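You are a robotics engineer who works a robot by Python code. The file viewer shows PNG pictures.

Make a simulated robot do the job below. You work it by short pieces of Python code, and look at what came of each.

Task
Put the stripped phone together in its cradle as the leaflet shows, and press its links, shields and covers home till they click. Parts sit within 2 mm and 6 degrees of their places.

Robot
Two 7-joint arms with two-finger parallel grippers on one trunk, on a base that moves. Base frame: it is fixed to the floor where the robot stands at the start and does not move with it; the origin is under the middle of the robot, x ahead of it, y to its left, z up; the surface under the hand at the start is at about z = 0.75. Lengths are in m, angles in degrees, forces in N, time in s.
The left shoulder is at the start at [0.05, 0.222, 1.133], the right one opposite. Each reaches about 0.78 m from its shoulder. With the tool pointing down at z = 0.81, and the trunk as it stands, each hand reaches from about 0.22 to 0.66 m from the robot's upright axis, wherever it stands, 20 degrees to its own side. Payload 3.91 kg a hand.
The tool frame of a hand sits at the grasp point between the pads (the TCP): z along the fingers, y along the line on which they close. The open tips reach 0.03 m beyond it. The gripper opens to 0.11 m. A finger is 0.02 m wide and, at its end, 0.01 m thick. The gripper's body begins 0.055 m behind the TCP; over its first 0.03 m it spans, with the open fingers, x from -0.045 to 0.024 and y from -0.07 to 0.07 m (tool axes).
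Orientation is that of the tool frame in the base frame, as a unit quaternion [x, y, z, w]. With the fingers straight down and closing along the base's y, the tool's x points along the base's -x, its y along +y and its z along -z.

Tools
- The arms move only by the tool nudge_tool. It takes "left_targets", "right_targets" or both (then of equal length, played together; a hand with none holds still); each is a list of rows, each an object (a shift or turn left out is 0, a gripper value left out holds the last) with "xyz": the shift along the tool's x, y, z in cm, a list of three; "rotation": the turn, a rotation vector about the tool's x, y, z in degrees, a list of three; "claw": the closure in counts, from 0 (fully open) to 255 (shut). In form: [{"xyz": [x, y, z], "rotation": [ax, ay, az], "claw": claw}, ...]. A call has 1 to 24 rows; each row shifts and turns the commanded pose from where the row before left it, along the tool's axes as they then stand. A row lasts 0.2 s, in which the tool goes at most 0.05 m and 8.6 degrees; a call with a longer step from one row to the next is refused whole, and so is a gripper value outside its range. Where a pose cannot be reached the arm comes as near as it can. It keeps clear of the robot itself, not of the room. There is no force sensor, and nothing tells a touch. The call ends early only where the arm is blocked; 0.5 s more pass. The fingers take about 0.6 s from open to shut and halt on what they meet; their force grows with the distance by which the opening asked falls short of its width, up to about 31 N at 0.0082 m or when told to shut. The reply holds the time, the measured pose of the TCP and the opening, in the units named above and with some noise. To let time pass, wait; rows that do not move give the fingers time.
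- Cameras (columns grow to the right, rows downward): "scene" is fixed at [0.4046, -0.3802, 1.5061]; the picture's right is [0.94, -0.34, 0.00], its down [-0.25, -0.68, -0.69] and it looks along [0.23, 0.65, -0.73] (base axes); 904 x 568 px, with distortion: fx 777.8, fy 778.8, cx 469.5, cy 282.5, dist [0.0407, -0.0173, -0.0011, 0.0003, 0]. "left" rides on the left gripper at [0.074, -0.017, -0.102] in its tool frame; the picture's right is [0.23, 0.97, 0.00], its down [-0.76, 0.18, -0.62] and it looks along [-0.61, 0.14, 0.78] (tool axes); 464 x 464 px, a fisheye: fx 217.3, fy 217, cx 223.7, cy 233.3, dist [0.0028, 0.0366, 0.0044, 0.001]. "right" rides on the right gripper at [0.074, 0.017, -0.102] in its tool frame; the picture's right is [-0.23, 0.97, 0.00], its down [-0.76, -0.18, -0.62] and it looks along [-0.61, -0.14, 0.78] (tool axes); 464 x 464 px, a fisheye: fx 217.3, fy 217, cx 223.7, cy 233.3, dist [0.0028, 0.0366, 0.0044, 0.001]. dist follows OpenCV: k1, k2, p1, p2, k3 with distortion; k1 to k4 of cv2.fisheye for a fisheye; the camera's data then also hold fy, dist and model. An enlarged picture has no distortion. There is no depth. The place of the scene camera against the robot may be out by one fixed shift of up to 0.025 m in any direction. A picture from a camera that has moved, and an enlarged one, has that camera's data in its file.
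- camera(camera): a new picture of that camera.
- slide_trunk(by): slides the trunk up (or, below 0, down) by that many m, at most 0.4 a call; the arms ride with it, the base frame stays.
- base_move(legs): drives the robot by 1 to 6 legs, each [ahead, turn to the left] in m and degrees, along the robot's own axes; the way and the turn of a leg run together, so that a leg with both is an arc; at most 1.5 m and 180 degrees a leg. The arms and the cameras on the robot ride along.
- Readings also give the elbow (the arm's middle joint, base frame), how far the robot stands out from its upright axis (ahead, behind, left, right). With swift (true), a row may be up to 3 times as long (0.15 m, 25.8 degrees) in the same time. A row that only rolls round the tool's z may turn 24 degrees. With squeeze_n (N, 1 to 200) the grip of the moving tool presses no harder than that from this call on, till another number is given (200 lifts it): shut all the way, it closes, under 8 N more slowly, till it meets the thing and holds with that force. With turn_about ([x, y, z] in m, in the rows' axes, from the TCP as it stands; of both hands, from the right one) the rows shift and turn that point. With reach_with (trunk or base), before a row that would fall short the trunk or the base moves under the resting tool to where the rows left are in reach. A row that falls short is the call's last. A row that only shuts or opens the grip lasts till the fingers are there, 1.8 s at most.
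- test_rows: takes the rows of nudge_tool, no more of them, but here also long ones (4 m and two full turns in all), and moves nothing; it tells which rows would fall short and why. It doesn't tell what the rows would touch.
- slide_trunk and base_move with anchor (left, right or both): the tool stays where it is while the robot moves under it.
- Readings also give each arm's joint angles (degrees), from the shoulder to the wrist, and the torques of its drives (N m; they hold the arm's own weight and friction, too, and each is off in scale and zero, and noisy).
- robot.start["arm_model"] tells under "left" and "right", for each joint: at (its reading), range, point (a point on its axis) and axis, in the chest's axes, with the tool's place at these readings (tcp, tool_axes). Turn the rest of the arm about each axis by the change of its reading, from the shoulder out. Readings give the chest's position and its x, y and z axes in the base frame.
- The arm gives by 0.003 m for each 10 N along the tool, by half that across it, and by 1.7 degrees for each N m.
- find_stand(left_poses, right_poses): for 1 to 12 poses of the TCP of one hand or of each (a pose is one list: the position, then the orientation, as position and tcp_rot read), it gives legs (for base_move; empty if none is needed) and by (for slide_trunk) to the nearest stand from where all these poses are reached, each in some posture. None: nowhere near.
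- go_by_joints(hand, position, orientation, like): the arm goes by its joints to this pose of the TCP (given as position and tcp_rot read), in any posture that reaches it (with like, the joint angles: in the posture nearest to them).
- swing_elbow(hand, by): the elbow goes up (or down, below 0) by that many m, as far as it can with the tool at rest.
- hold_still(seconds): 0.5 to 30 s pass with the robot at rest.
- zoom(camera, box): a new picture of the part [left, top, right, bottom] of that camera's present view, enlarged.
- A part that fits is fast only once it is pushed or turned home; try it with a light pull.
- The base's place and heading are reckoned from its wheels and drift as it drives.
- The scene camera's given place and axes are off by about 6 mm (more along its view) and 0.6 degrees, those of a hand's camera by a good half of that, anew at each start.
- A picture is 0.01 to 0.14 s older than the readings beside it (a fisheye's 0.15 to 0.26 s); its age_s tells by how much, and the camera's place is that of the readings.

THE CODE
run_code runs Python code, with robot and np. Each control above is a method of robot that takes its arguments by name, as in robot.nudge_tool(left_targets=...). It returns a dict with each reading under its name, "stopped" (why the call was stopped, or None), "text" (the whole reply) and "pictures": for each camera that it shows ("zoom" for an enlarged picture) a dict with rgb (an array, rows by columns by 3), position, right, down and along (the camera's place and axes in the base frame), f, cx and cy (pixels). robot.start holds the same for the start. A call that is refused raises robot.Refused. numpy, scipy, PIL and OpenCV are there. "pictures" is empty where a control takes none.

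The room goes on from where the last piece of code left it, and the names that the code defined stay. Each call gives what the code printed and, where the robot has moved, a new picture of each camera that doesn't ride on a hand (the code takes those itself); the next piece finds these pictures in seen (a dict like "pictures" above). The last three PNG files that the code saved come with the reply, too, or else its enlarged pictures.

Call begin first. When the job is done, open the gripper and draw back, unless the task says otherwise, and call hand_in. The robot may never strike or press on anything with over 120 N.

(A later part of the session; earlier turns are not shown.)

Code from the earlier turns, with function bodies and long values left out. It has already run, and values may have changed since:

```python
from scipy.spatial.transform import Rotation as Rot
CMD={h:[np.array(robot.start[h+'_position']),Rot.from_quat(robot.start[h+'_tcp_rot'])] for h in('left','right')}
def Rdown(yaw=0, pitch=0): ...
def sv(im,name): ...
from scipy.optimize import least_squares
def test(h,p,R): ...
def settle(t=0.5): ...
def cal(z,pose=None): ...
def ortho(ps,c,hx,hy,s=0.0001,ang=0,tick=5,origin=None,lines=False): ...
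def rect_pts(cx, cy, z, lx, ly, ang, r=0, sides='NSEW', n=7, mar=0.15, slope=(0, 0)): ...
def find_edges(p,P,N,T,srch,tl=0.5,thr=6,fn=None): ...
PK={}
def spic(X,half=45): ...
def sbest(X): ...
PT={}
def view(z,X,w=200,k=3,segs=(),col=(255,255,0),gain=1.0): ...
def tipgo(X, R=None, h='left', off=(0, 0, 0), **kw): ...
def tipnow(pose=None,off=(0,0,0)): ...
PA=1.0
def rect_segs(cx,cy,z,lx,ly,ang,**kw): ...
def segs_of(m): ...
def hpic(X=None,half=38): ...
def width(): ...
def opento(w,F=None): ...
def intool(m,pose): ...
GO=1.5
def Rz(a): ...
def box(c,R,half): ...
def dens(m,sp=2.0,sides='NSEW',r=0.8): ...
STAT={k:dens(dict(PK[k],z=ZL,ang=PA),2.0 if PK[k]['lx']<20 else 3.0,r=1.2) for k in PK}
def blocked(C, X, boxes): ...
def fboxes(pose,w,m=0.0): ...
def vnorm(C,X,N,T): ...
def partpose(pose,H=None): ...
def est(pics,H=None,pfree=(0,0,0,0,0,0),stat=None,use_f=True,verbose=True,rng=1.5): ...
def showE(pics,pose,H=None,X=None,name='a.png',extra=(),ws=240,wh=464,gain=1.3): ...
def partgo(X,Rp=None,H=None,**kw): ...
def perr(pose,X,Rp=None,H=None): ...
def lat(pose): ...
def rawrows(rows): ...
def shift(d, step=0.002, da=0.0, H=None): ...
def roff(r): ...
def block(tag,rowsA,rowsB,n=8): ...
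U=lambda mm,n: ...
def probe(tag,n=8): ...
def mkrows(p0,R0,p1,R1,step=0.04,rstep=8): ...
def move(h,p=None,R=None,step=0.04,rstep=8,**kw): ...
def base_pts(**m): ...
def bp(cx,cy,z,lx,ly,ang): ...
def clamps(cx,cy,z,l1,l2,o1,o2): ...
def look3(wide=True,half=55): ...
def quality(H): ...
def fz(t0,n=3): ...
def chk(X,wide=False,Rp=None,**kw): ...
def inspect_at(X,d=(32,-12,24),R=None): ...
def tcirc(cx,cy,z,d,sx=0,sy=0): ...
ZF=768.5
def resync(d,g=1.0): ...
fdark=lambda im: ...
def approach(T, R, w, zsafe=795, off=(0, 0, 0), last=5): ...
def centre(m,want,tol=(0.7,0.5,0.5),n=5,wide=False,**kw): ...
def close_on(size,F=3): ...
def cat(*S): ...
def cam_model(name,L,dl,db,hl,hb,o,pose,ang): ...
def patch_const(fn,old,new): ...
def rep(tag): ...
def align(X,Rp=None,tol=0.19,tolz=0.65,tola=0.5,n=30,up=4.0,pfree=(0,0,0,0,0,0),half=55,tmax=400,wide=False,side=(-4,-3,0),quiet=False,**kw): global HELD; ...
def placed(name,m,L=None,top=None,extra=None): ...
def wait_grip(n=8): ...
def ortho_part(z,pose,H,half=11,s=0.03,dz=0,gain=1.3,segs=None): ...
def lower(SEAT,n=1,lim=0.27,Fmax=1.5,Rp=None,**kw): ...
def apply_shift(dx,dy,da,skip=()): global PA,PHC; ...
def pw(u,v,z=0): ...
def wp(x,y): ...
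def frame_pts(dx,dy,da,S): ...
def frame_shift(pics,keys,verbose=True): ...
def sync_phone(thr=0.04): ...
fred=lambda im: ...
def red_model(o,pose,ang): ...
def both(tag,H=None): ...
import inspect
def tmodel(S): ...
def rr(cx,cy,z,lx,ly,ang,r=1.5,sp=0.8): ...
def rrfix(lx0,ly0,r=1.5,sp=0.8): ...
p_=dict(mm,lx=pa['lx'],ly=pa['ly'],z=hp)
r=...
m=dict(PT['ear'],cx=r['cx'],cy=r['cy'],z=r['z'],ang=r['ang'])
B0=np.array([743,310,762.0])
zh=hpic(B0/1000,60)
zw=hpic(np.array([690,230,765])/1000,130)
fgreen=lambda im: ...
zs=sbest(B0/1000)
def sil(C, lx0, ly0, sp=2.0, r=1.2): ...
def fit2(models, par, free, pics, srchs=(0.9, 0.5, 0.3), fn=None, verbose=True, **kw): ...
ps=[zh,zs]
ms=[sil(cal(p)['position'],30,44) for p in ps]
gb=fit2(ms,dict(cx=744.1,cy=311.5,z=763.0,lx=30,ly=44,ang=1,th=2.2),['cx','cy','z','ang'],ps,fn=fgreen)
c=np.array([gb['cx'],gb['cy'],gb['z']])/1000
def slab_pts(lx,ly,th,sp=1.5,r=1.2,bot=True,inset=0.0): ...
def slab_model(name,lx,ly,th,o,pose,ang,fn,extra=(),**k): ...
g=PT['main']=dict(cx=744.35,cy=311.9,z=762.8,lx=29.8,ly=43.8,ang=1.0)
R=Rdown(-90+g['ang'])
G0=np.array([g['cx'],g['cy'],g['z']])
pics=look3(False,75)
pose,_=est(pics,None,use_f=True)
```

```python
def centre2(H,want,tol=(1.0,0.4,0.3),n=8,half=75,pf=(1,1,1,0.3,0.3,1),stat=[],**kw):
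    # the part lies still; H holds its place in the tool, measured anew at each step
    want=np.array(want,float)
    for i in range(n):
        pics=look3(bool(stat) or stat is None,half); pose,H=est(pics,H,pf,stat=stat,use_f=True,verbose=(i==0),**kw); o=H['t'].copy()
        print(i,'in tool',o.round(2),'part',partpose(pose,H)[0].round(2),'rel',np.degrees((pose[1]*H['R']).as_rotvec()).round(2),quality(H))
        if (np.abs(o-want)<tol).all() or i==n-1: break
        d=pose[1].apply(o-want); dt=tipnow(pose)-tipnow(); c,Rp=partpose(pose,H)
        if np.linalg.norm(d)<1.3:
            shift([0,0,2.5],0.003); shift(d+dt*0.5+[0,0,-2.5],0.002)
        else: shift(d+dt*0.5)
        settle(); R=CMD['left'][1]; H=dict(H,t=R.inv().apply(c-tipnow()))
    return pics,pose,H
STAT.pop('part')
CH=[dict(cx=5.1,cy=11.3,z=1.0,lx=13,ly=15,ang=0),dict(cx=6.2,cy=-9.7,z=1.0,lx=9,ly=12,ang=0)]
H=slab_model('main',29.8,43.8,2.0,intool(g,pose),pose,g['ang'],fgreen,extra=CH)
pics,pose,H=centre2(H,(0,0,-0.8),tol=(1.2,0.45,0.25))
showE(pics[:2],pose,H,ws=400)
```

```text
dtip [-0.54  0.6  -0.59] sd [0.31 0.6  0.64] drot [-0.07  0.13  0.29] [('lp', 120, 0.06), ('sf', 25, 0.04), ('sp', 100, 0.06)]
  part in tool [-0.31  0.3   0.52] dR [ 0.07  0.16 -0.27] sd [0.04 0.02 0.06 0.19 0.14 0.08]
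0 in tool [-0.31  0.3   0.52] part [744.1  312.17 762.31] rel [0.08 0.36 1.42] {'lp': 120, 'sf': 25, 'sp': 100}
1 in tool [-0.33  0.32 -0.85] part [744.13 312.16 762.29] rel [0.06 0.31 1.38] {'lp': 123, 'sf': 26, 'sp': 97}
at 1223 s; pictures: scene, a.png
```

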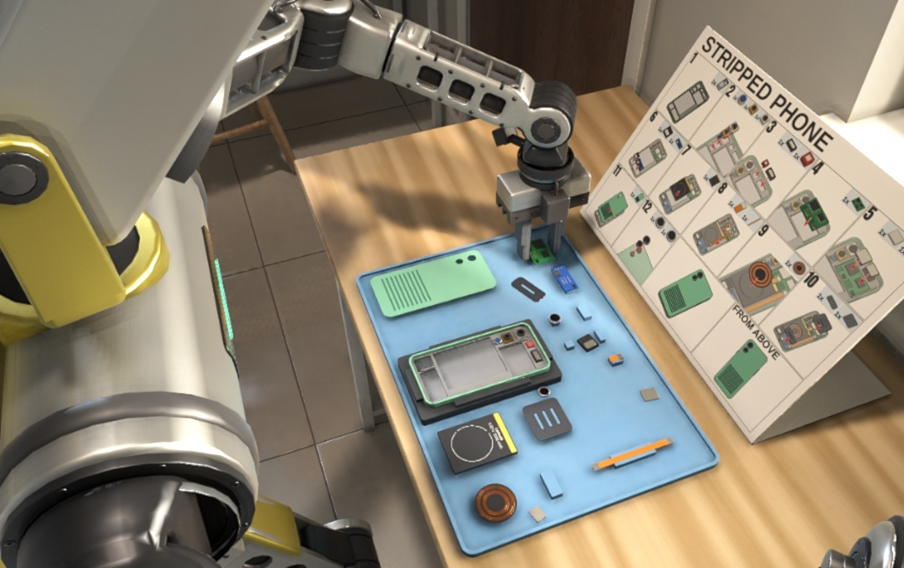

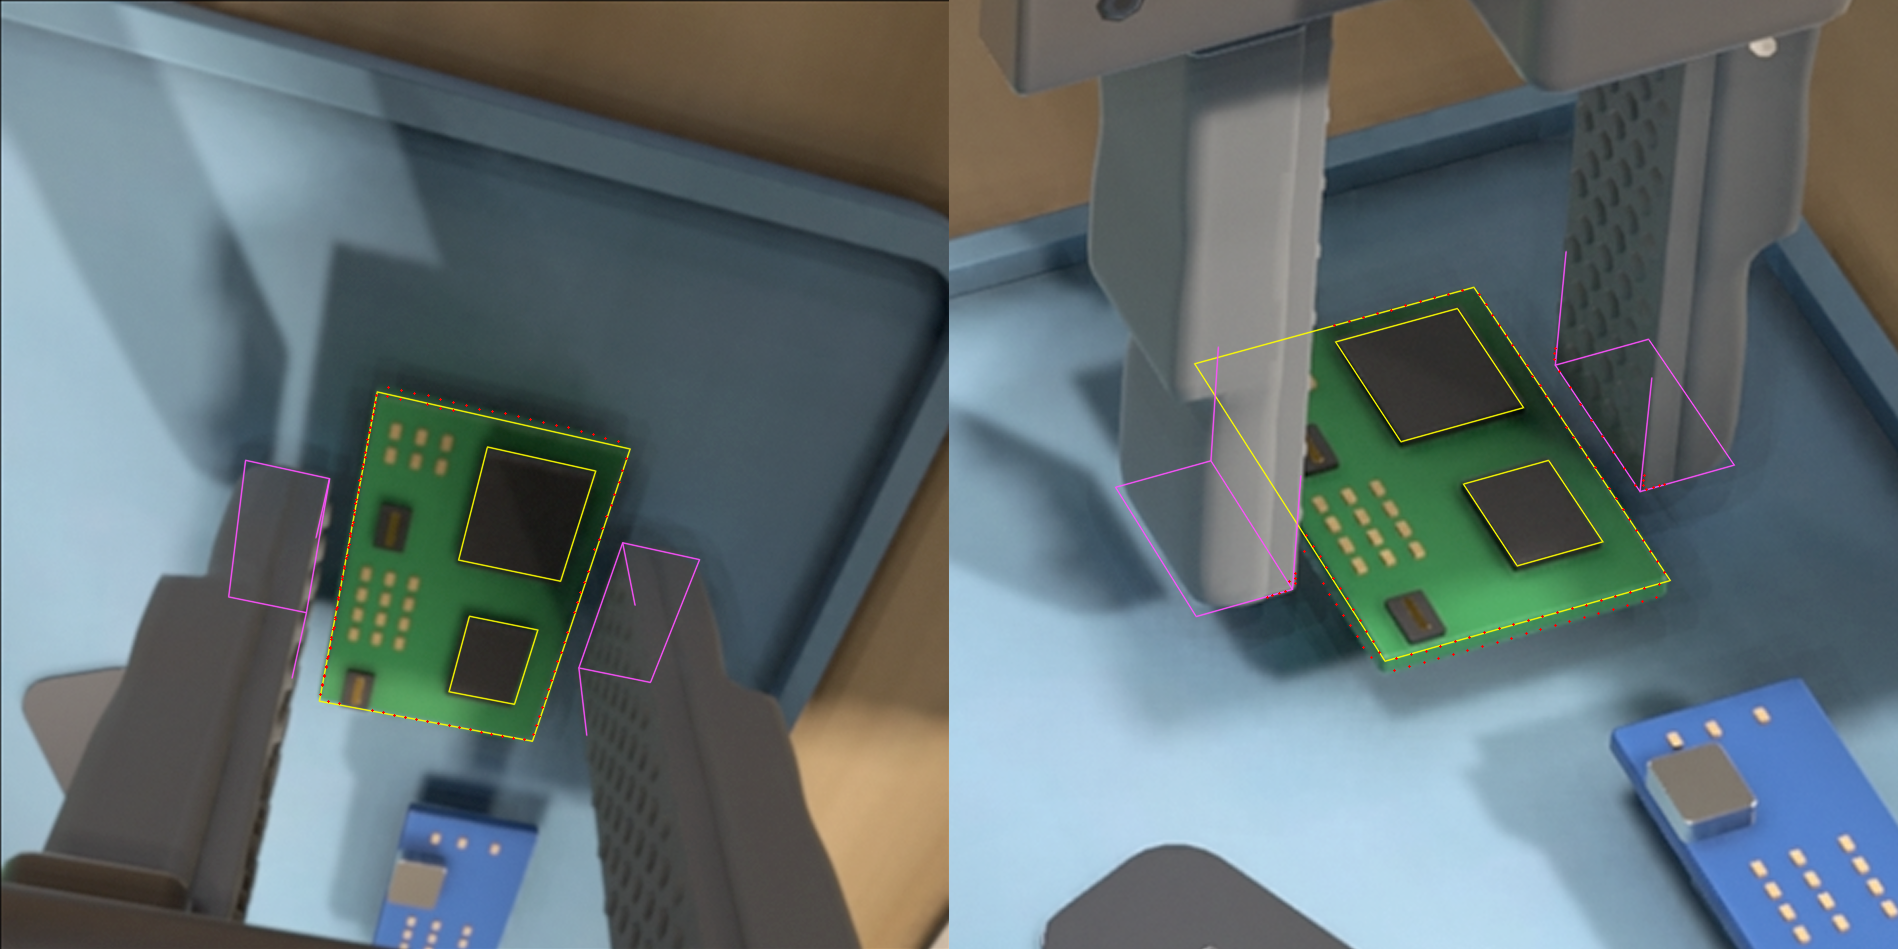

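```python
print(opento(30-3.2,2),opento(30-7,4))
H=dict(H,t=np.array([H['t'][0],0,H['t'][2]]))
pics=look3(False,75); pose,h=est(pics,H,(0.7,0.4,0.8,1,1,1),stat=[],use_f=True); print(partpose(pose,h)[0],quality(h))
shift([0,0,4],0.001); settle(); print(width())
pics=look3(False,75); pose,h=est(pics,h,(0.7,0.4,0.8,1,1,1),stat=[],use_f=True); print(partpose(pose,h)[0],np.degrees(partpose(pose,h)[1].as_rotvec()),quality(h))
showE(pics[:2],pose,h,ws=400)
```

```text
29.7 29.7
  dtip [-0.51  0.44 -0.28] sd [0.31 0.61 0.65] drot [-0.06  0.12  0.35] [('lp', 86, 0.05), ('sf', 14, 0.03), ('sp', 87, 0.06)]
  part in tool [-0.23 -0.02 -1.3 ] dR [ 1.75 -0.01  0.2 ] sd [0.03 0.03 0.06 0.23 0.14 0.09]
[743.82 312.09 762.83] {'lp': 86, 'sf': 14, 'sp': 87}
29.7
  dtip [-0.69 -0.06 -0.79] sd [0.32 0.61 0.66] drot [-0.06  0.06  0.34] [('lp', 83, 0.05), ('sf', 15, 0.03), ('sp', 84, 0.06)]
  part in tool [-0.23 -0.01 -1.27] dR [ 0.24 -0.07  0.  ] sd [0.04 0.03 0.06 0.24 0.15 0.09]
[743.64 311.58 766.3 ] [-0.01  2.29  1.28] {'lp': 83, 'sf': 15, 'sp': 84}
at 1229 s; pictures: scene, a.png
```

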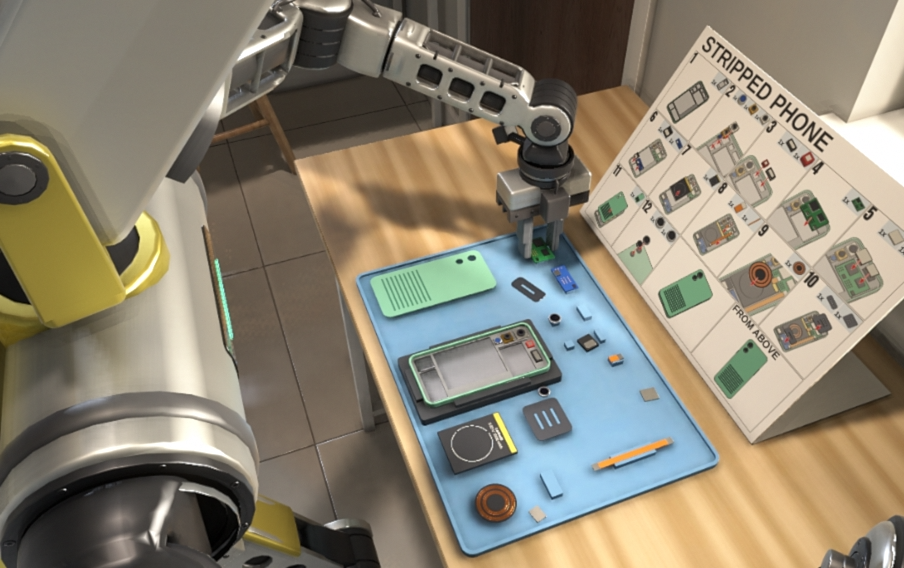

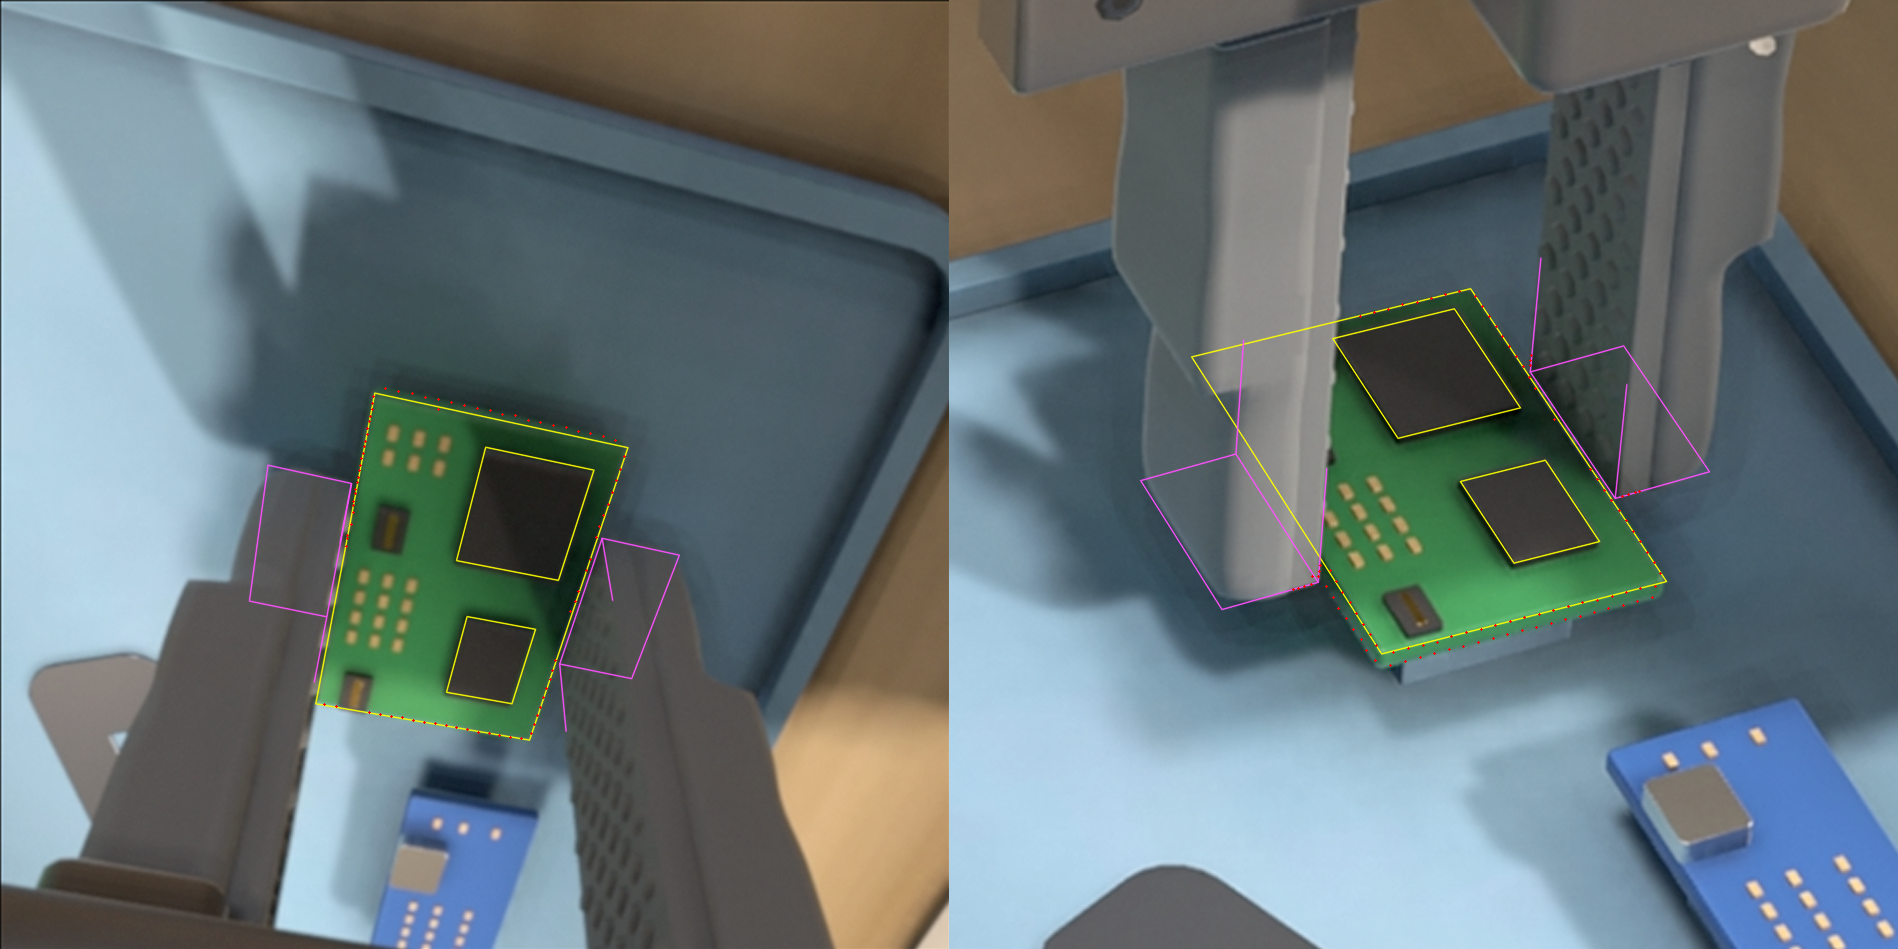

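```python
HELD=h
tipgo(np.r_[tipnow()[:2],798],step=0.01)
m=PK['main']; SEAT=np.array([m['cx'],m['cy'],ZF+2.0])
partgo(SEAT+[0,0,28],step=0.02); partgo(SEAT+[0,0,8],step=0.004); settle(); print(width())
pics=look3(True,70); pose,h=est(pics,HELD,(0.4,0.3,0.5,1,1,1),use_f=True); print(perr(pose,SEAT,None,h),tipnow(pose),quality(h))
showE(pics[:2],pose,h,extra=[PK['main']],ws=400)
sv(np.vstack([np.hstack([ortho_part(z,pose,h,24,0.05,dz=0) for z in pics[:2]])]),'b.png')
```

```text
29.7
  dtip [-0.26 -0.59  0.09] sd [0.02 0.02 0.04] drot [ 0.16  0.06 -0.03] [('ls', 210, 0.07), ('lp', 83, 0.08), ('sf', 16, 0.09), ('sp', 63, 0.08), ('ls', 331, 0.05), ('lp', 80, 0.09)]
  part in tool [ 0.02  0.07 -1.05] dR [ 0.04 -0.95  0.16] sd [0.03 0.02 0.06 0.22 0.16 0.07]
(array([-0.14, -0.33,  7.86]), array([-0.8 ,  0.11, -0.27])) [642.13 141.99 777.31] {'ls': 331, 'lp': 83, 'sf': 16, 'sp': 63}
at 1235 s; pictures: scene, a.png, b.png
```

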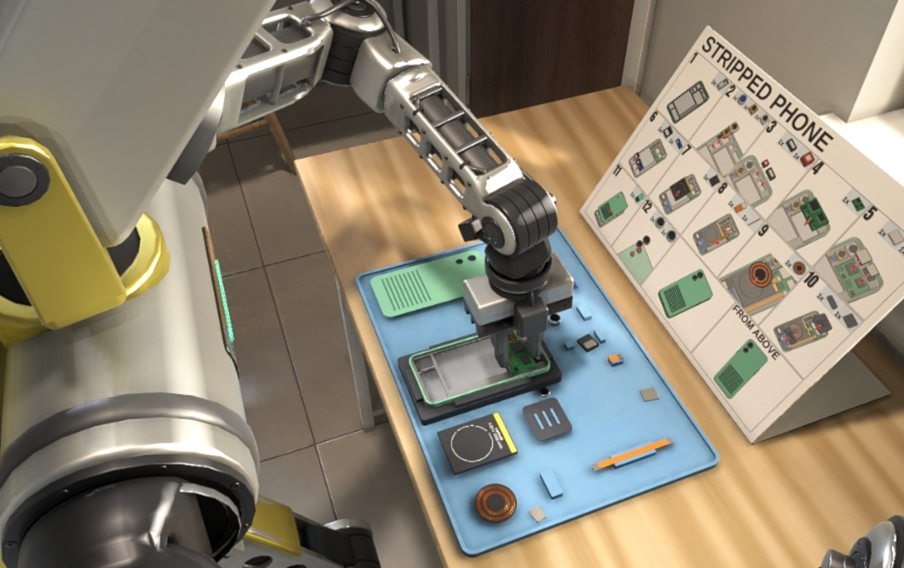

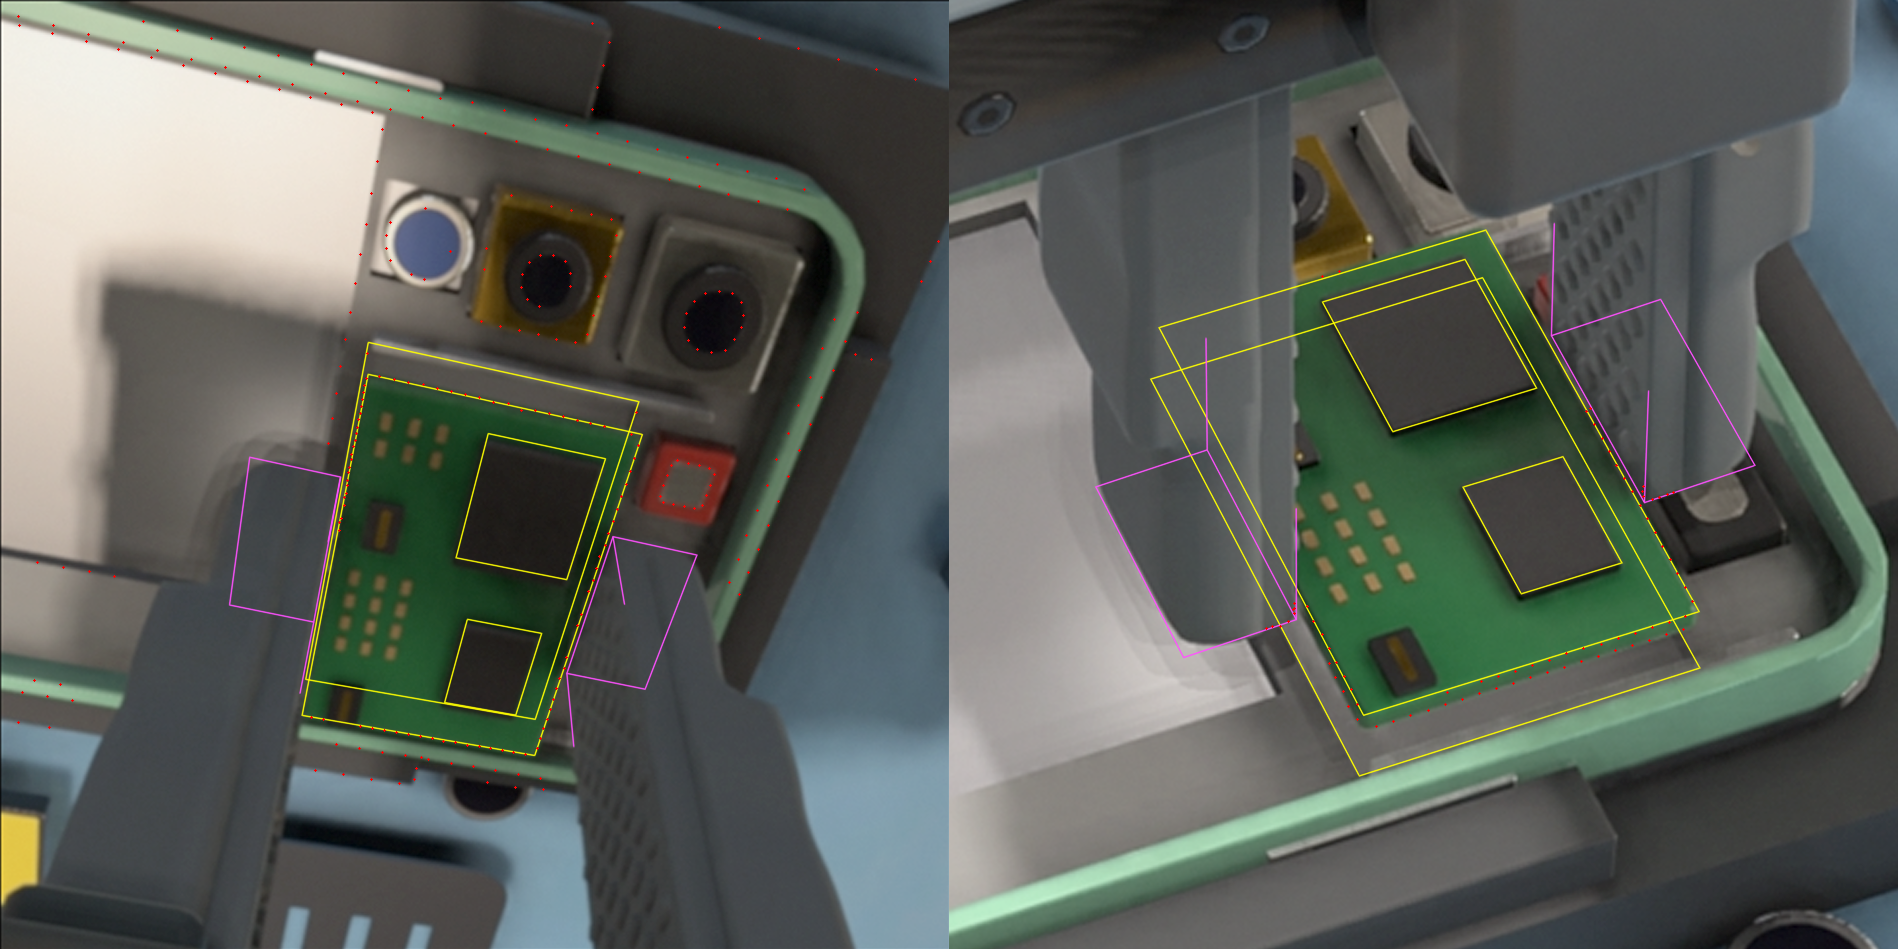

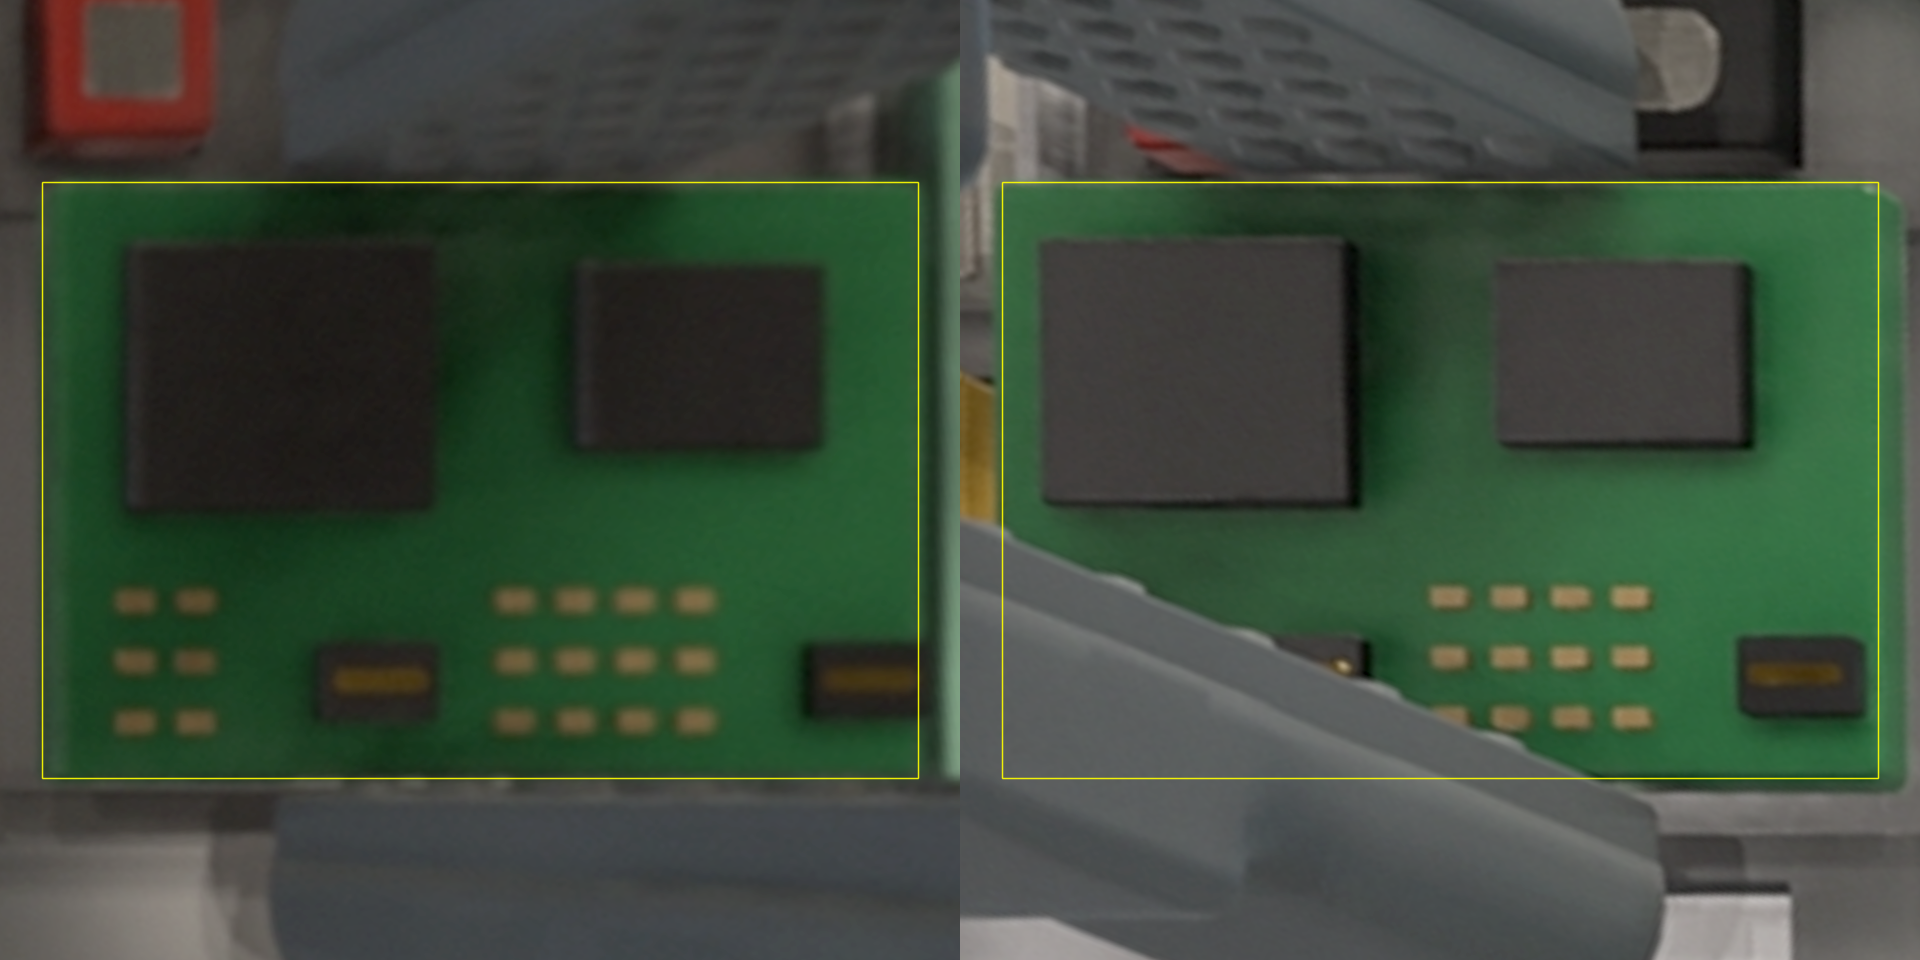

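```python
src=inspect.getsource(est)
src=src.replace("q=proj(p,X/1000);hh,ww","""if g=='p' and 'face' in H: ok&=((C-X)*partpose(pose,h)[1].apply(H['face'])).sum(1)>=0
                q=proj(p,X/1000);hh,ww""")
open('est_v2.py','w').write(src); exec(compile(src,'est_v2.py','exec'))
def solid(parts):
    # parts: (cx,cy,z0,z1,lx,ly,sign,(nx,ny),r); silhouette edges; sign +1: the feature grows outward
    o=[]
    for cx,cy,z0,z1,lx,ly,sg,n,r in parts:
        for s in 'NSWE':
            nn=n[1] if s in 'NS' else n[0]
            if nn==0: continue
            for z,f in ((z1,-1),(z0,1)):
                P,N,T=rect_pts(cx,cy,z,lx,ly,0,r=r,sides=s,n=nn,mar=0.0 if nn>1 else 0.5); o.append((P,sg*N,T,f*N))
    return cat(*o)
def posed(fun,C):
    def f(cx,cy,z,ang,sx=0,sy=0,**k):
        P,N,T,Fv=fun(**k); R=Rot.from_rotvec(np.radians([sy,-sx,0]))*Rz(ang); P=np.array([cx,cy,z])/1000+R.apply(P)
        if not hasattr(f,'ok'): f.ok=(((C-P)*R.apply(Fv)).sum(1)>=0)&~blocked(C*1000,P*1000,getattr(f,'B',[]))
        return P[f.ok],R.apply(N)[f.ok],R.apply(T)[f.ok]
    return f
def mainS(hp=0.5,hc=1.0,th=2.0,lx=29.9,ly=43.9,ou=0,ov=0,pl=1.2,pw_=2.0,c1u=5,c1v=11,c2u=6,c2v=-10,dc=0,outline=True):
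    S=[(u,v,0,hp,pl,pw_,1,(1,2),0.55) for u in(-6,-9,-12) for v in(18,15,-1,-4,-7,-10)]
    S+=[(c1u,c1v,0,hc,13+dc,15+dc,1,(9,10),0.8),(c2u,c2v,0,hc,9+dc,12+dc,1,(6,8),0.8)]
    if outline: S+=[(ou,ov,-th,0,lx,ly,-1,(16,22),1.2)]
    return solid(S)
c,Rp=partpose(pose,h); ps=pics[:2]
def mods(fun,ps,pose):
    o=[]
    for z in ps:
        f=posed(fun,cal(z)['position']); f.B=fboxes(pose,width()+GO,0.1); o.append(f)
    return o
par=dict(cx=c[0],cy=c[1]-0.1,z=c[2]+0.7,ang=0.6,sx=0,sy=0,hp=0.5,hc=1.0,th=2.0,lx=29.9,ly=43.9,ou=0,ov=0,pl=1.2,pw_=2.0,c1u=5,c1v=11,c2u=6,c2v=-10,dc=0)
par=fit2(mods(mainS,ps,pose),par,['cx','cy','z','ang','sx','sy'],ps,srchs=(0.5,0.4,0.3),fn=fgreen,tl=0.2)
par=fit2(mods(mainS,ps,pose),par,list(par),ps,srchs=(0.4,0.3,0.3),fn=fgreen,tl=0.2)
ims=[]
for z,mo in zip(ps,mods(mainS,ps,pose)):
    P,N,T=mo(**par); S=[(p-t*0.0003,p+t*0.0003) for p,t in zip(P,T)]
    ims.append(view(z,c/1000,260 if z['cam']!='scene' else 300,950/(260 if z['cam']!='scene' else 300),S,gain=1.4)[:940,:940])
sv(np.hstack(ims),'a.png')
```

```text
{'cx': 642.01, 'cy': 141.97, 'z': 779.23, 'ang': 0.81, 'sx': 0.26, 'sy': 1.14} n [216, 139] med 0.091
{'cx': 642.01, 'cy': 141.85, 'z': 779.39, 'ang': 0.75, 'sx': 0.19, 'sy': 0.25, 'hp': -0.11, 'hc': 0.72, 'th': 3.07, 'lx': 29.39, 'ly': 42.92, 'ou': 0.02, 'ov': 0.04, 'pl': 1.19, 'pw_': 2.06, 'c1u': 4.97, 'c1v': 10.97, 'c2u': 5.97, 'c2v': -9.89, 'dc': 0.36} n [234, 142] med 0.035
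at 1235 s; pictures: a.png
```

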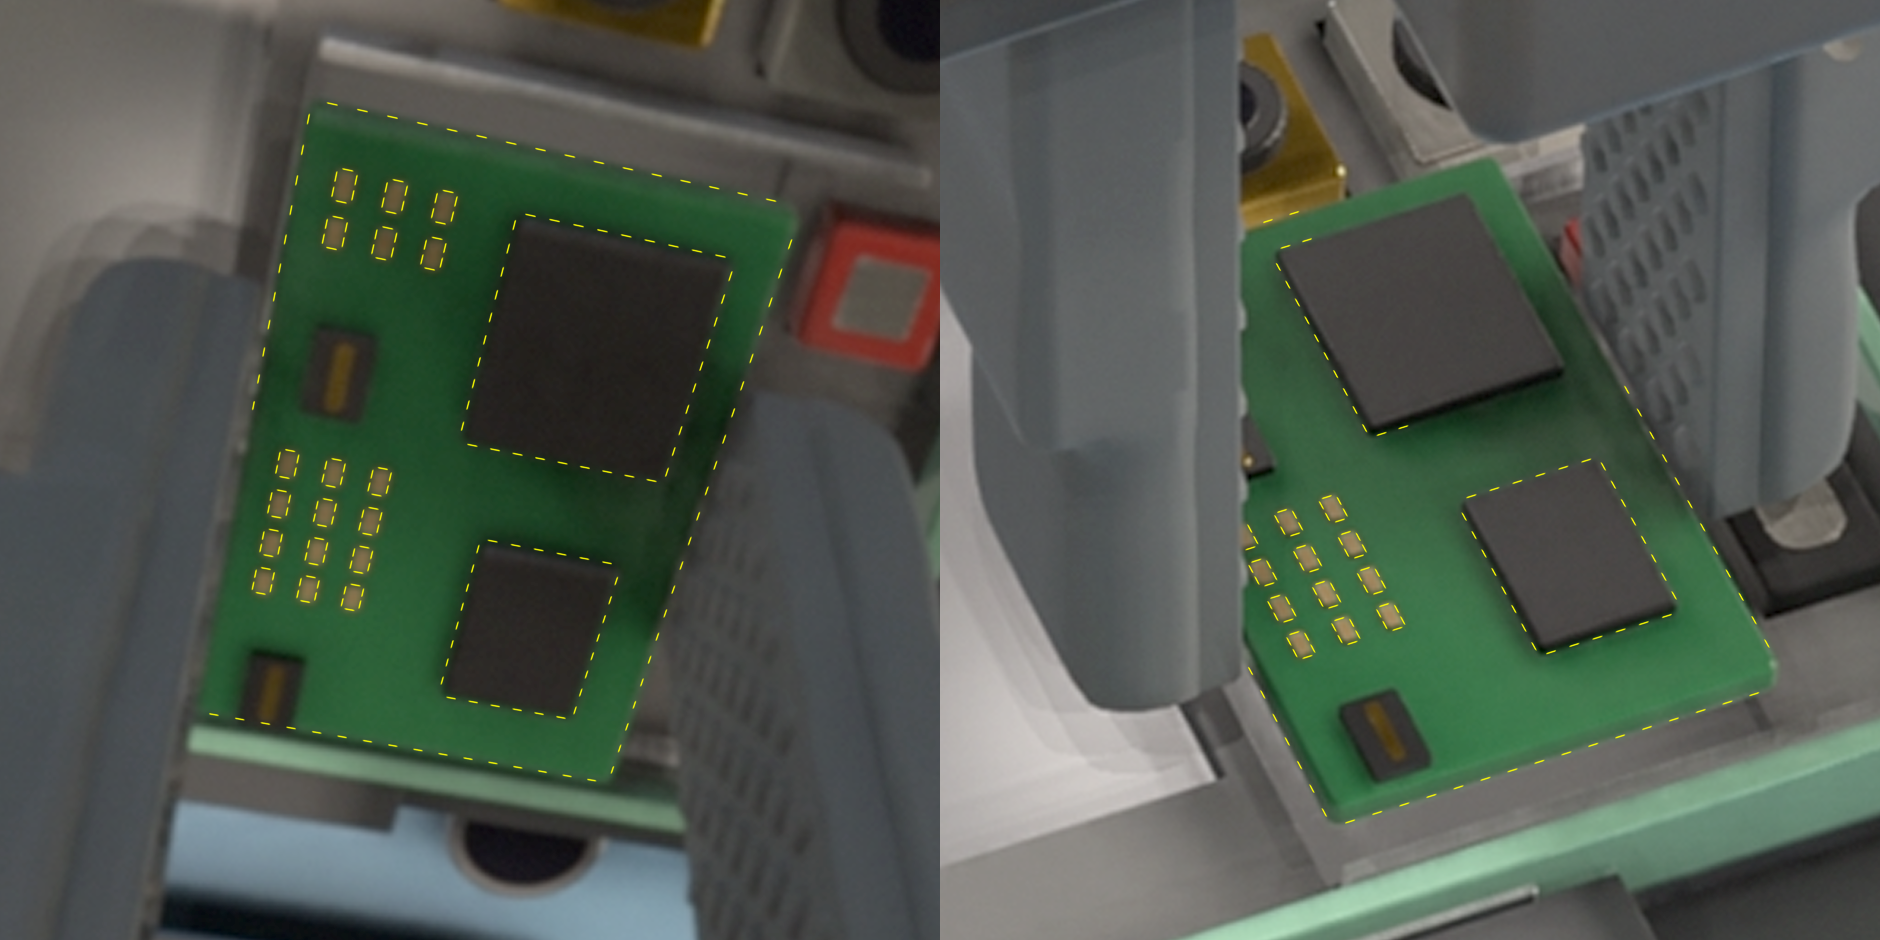

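```python
MAINP={k:v for k,v in par.items() if k not in('cx','cy','z','ang','sx','sy')}
P,N,T,Fv=mainS(**MAINP); P=P+[0,0,0.00045]
def setpose(H,par,pose,dz=0):
    Rp=Rot.from_rotvec(np.radians([par['sy'],-par['sx'],0]))*Rz(par['ang']); c=np.array([par['cx'],par['cy'],par['z']])+Rp.apply([0,0,dz])
    return dict(H,t=pose[1].inv().apply(c-tipnow(pose)),R=pose[1].inv()*Rp)
H=setpose(dict(HELD,pts=(P,N,T),face=Fv),par,pose,-0.45); H.pop('self')
CH=[dict(cx=5,cy=11,z=1.1,lx=13,ly=15,ang=0),dict(cx=6,cy=-10,z=1.1,lx=9,ly=12,ang=0)]
H['segs']=rect_segs(0,0,0,30,44,0)+[s for e in CH for s in segs_of(e)]
pose,h=est(pics,H,(0.3,0.3,0.3,0.5,0.5,0.5),use_f=False,rng=0.6); print(perr(pose,SEAT,None,h)); HELD=h
resync(tipnow(pose)-tipnow(),0.5)
def tips(pose):
    w=width()+GO; return np.array([[tipnow(pose,(a*9.5,s*(w/2+b),0))[2] for a in(-1,1) for b in(0,10)] for s in(-1,1)]).min(1)
pics,pose,ok=align(SEAT+[0,0,6.0],tol=0.13,tola=0.25,n=30,up=2.5,half=70,rng=1.2)
print(tips(pose)); showE(pics[:2],pose,HELD,extra=[PK['main']],ws=400)
```

```text
dtip [-0.29 -0.6   0.12] sd [0.02 0.02 0.04] drot [ 0.11  0.01 -0.03] [('ls', 210, 0.07), ('lp', 231, 0.04), ('sp', 141, 0.02), ('ls', 329, 0.05), ('lp', 211, 0.11)]
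  part in tool [-0.13 -0.05 -1.62] dR [ 0.1   0.06 -0.06] sd [0.02 0.01 0.04 0.13 0.11 0.05]
(array([-0.32, -0.49,  8.45]), array([ 0.25, -0.13, -0.07]))
  dtip [-0.07 -0.24  0.2 ] sd [0.01 0.01 0.02] drot [ 0.08  0.03 -0.03] [('ls', 210, 0.07), ('lp', 231, 0.04), ('sp', 141, 0.02), ('ls', 326, 0.06), ('lp', 210, 0.1)]
0: -0.24 -0.43 2.59 a-0.1 | 1: 0.16 0.22 0.24 a-0.1 | 2: 0.22 0.28 -0.17 a-0.1 | 3: 0.14 0.15 -0.38 a-0.1 | 4: 0.10 0.09 -0.46 a-0.1 OK dt [ 0.   -0.04 -0.15] tilt [ 0.2  -0.17] 46
[773.42 775.03]
at 1245 s; pictures: scene, a.png
```

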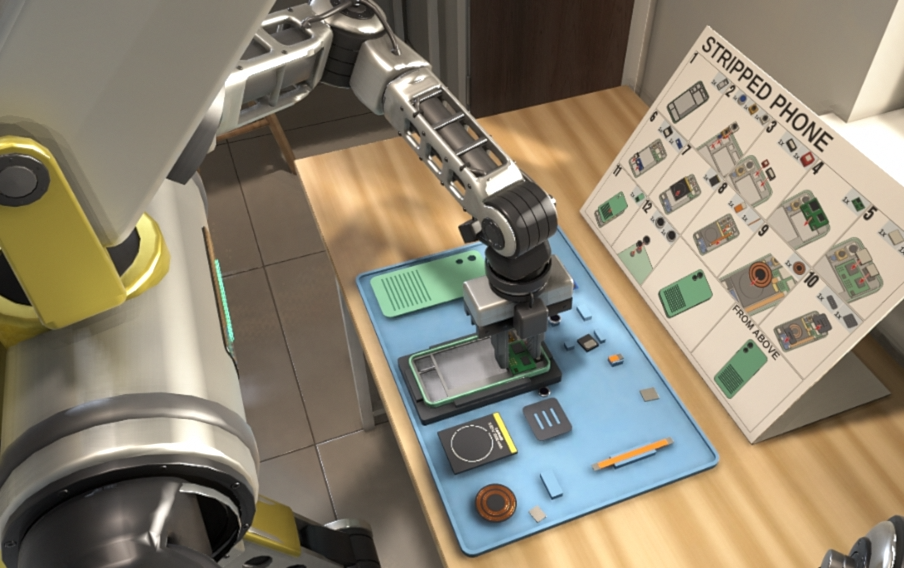

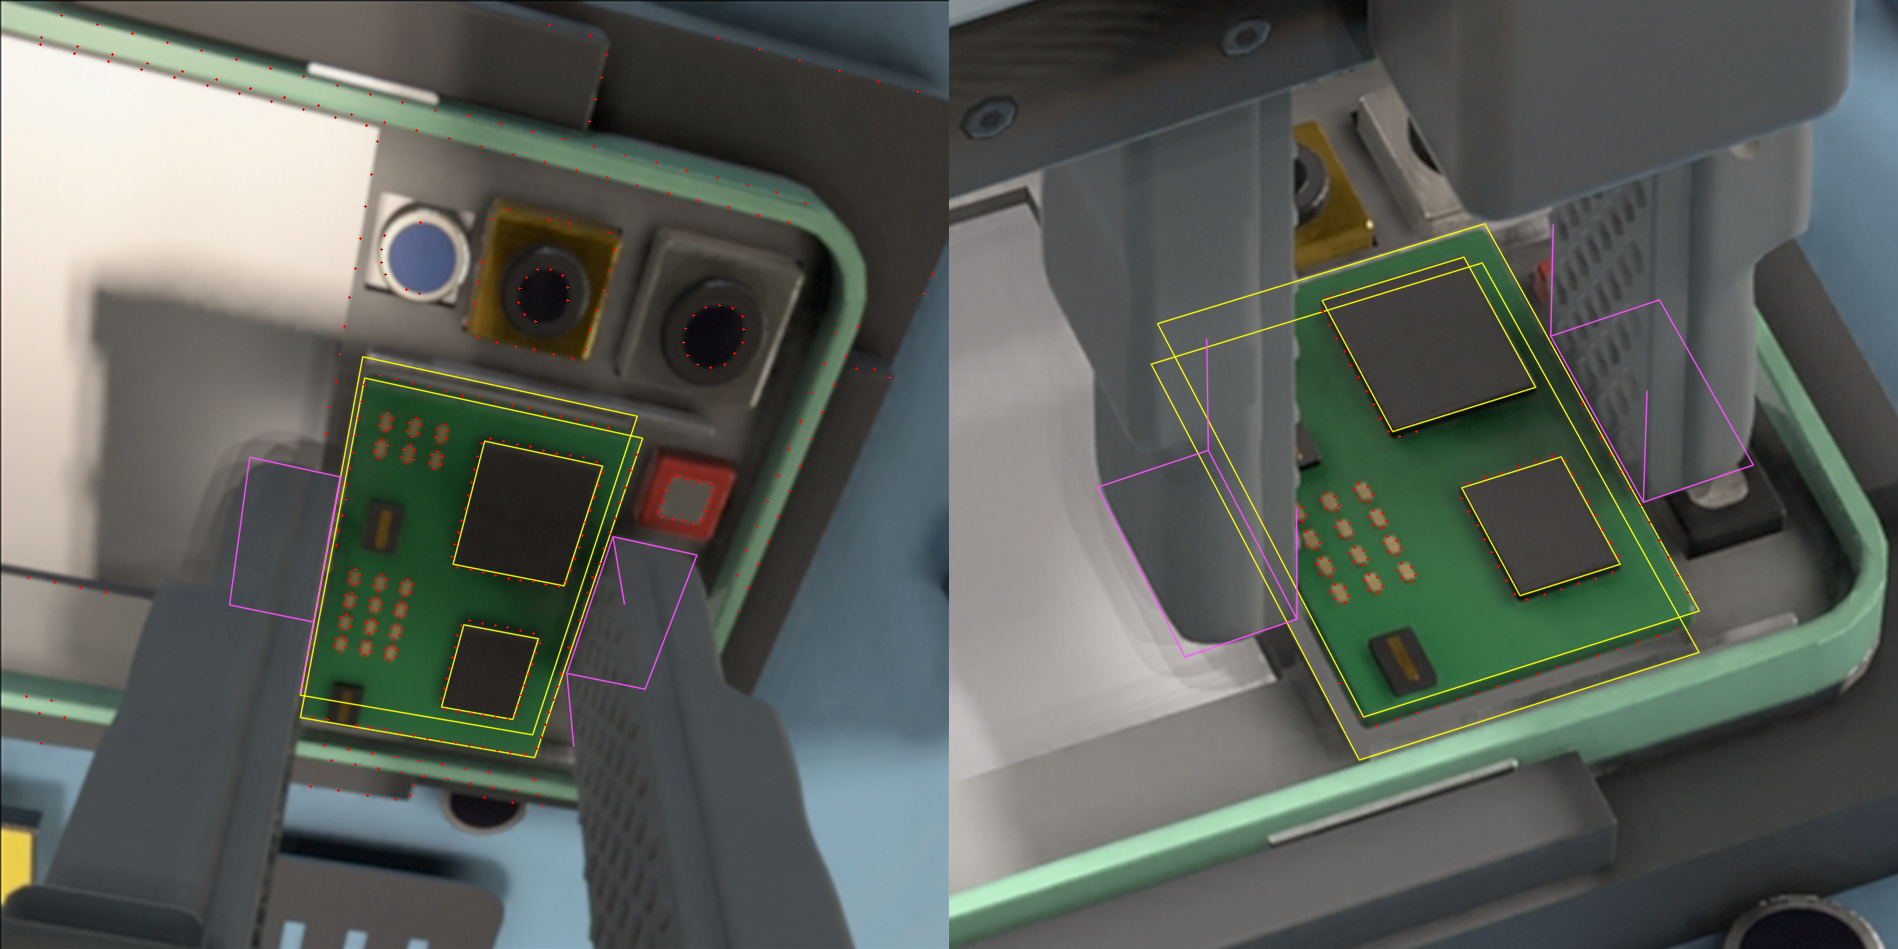

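```python
good,F,pics,pose=lower(SEAT,2,lim=0.2,Fmax=0.7,rng=1.2); print(good,tips(pose)); showE(pics[:2],pose,HELD,extra=[PK['main']],ws=400)
```

```text
err [0.09 0.12 4.66] [ 0.22 -0.16 -0.1 ]
F [ 0.1  0.1 -0.2]
err [0.14 0.07 3.54] [ 0.21 -0.16 -0.08]
F [-0.   0.1 -0.2]
True [771.43 773.03]
at 1250 s; pictures: scene, a.png
```

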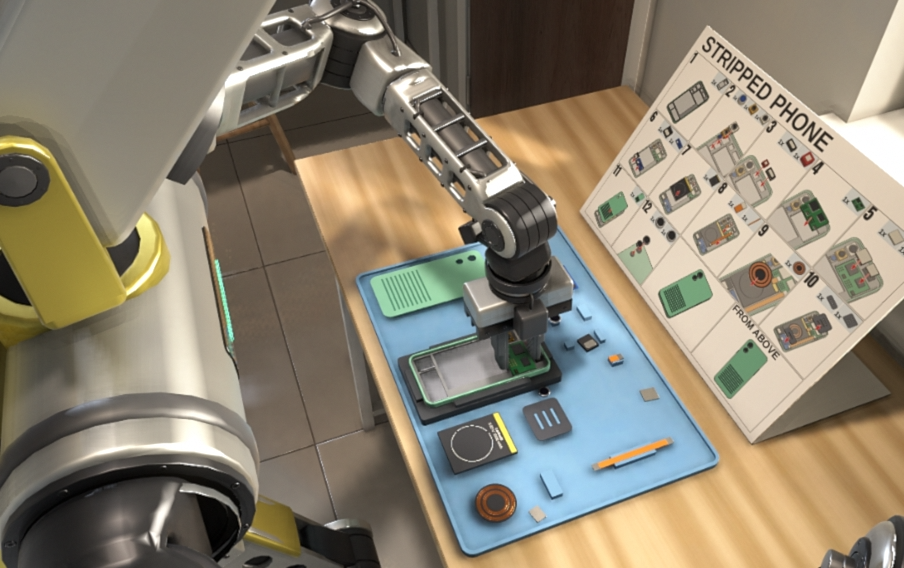

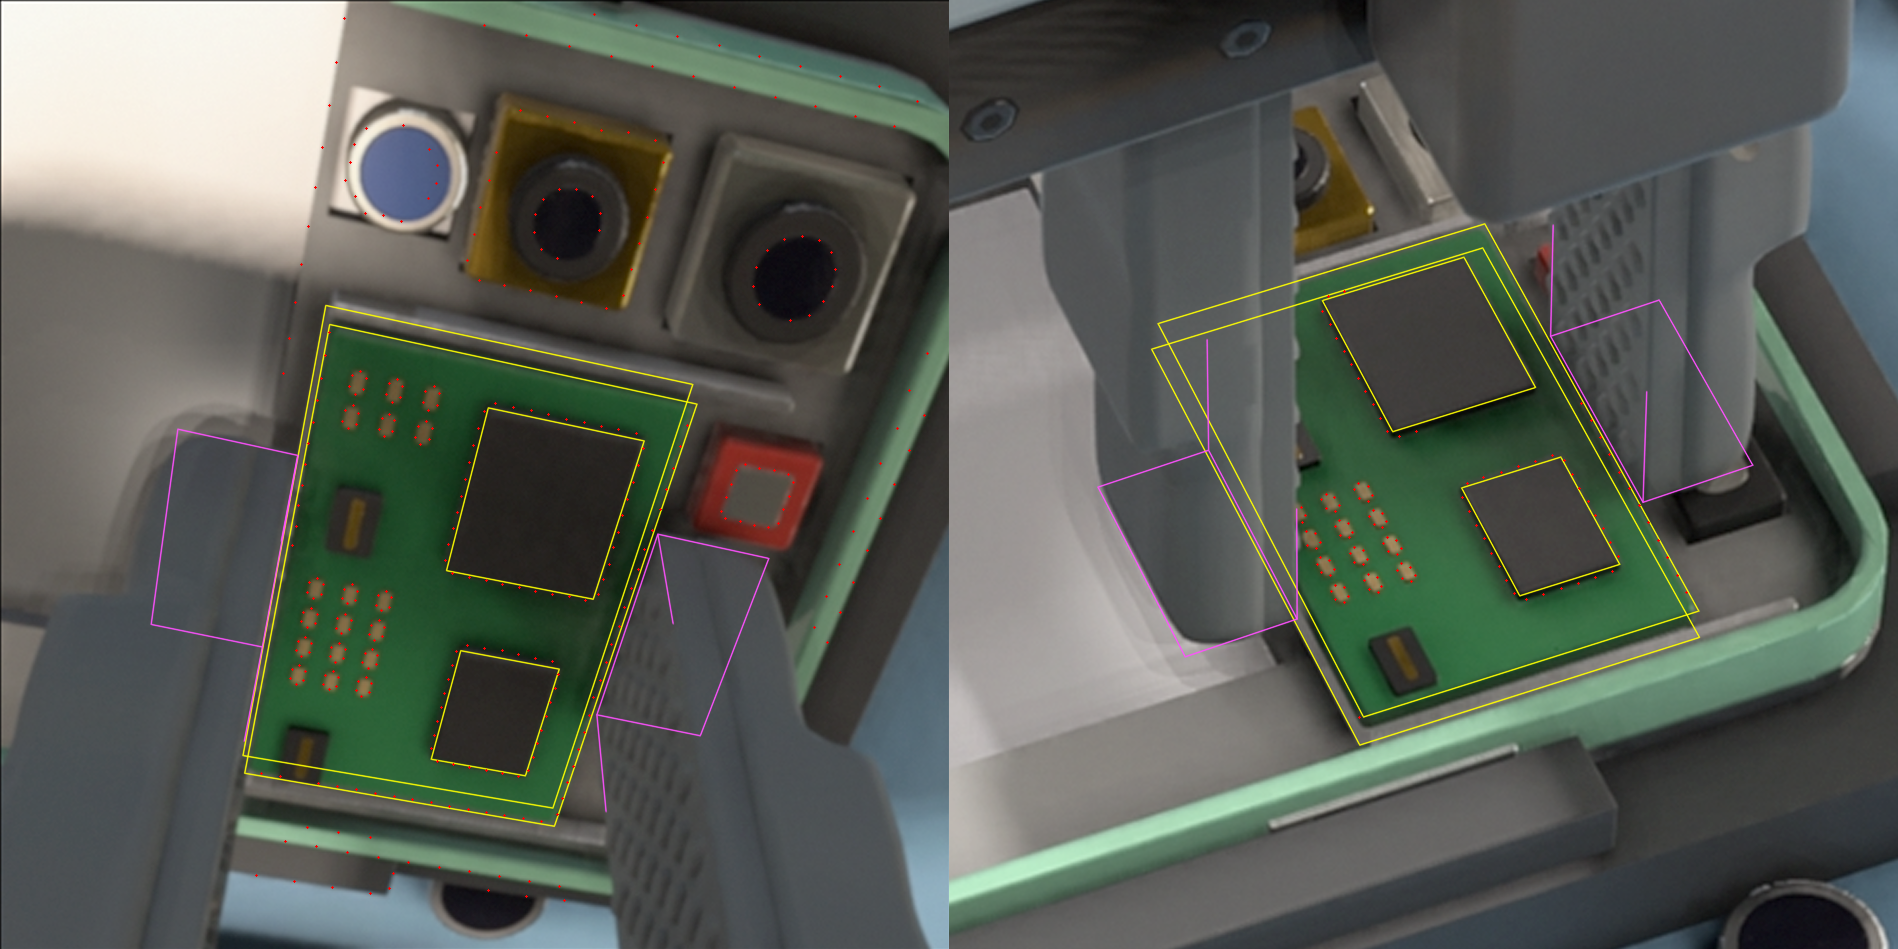

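```python
print(opento(33.5,3)); shift([0,0,2.0]); 
tipgo(np.r_[tipnow()[:2],795],step=0.005); opento(10,10)
zh,zs,zw=inspect_at(SEAT,d=(42,-14,28)); zh=hpic(SEAT/1000,60); zh['pose']=zw['pose']
par2=fit2(mods(mainS,[zh,zs],zw['pose']),dict(par,cx=SEAT[0],cy=SEAT[1],z=771.1,ang=PA,sx=0,sy=0,th=0.3),['cx','cy','z','ang','sx','sy'],[zh,zs],srchs=(0.6,0.4,0.3),fn=fgreen,tl=0.2)
m=dict(cx=SEAT[0],cy=SEAT[1],z=770.6,lx=30,ly=44,ang=PA)
sv(np.hstack([view(zh,SEAT/1000,400,2.3,segs_of(m),gain=1.3),view(zs,SEAT/1000,400,2.3,segs_of(m),gain=1.3)]),'a.png')
```

```text
33.6
  dtip [-0.22 -0.32 -0.76] sd [0.02 0.04 0.09] drot [-0.09 -0.1  -0.13] [('ls', 172, 0.07), ('ls', 474, 0.08)]
{'cx': 642.45, 'cy': 142.5, 'z': 771.15, 'ang': 0.82, 'sx': -0.19, 'sy': -0.27} n [248, 242] med 0.042
at 1260 s; pictures: scene, a.png
```

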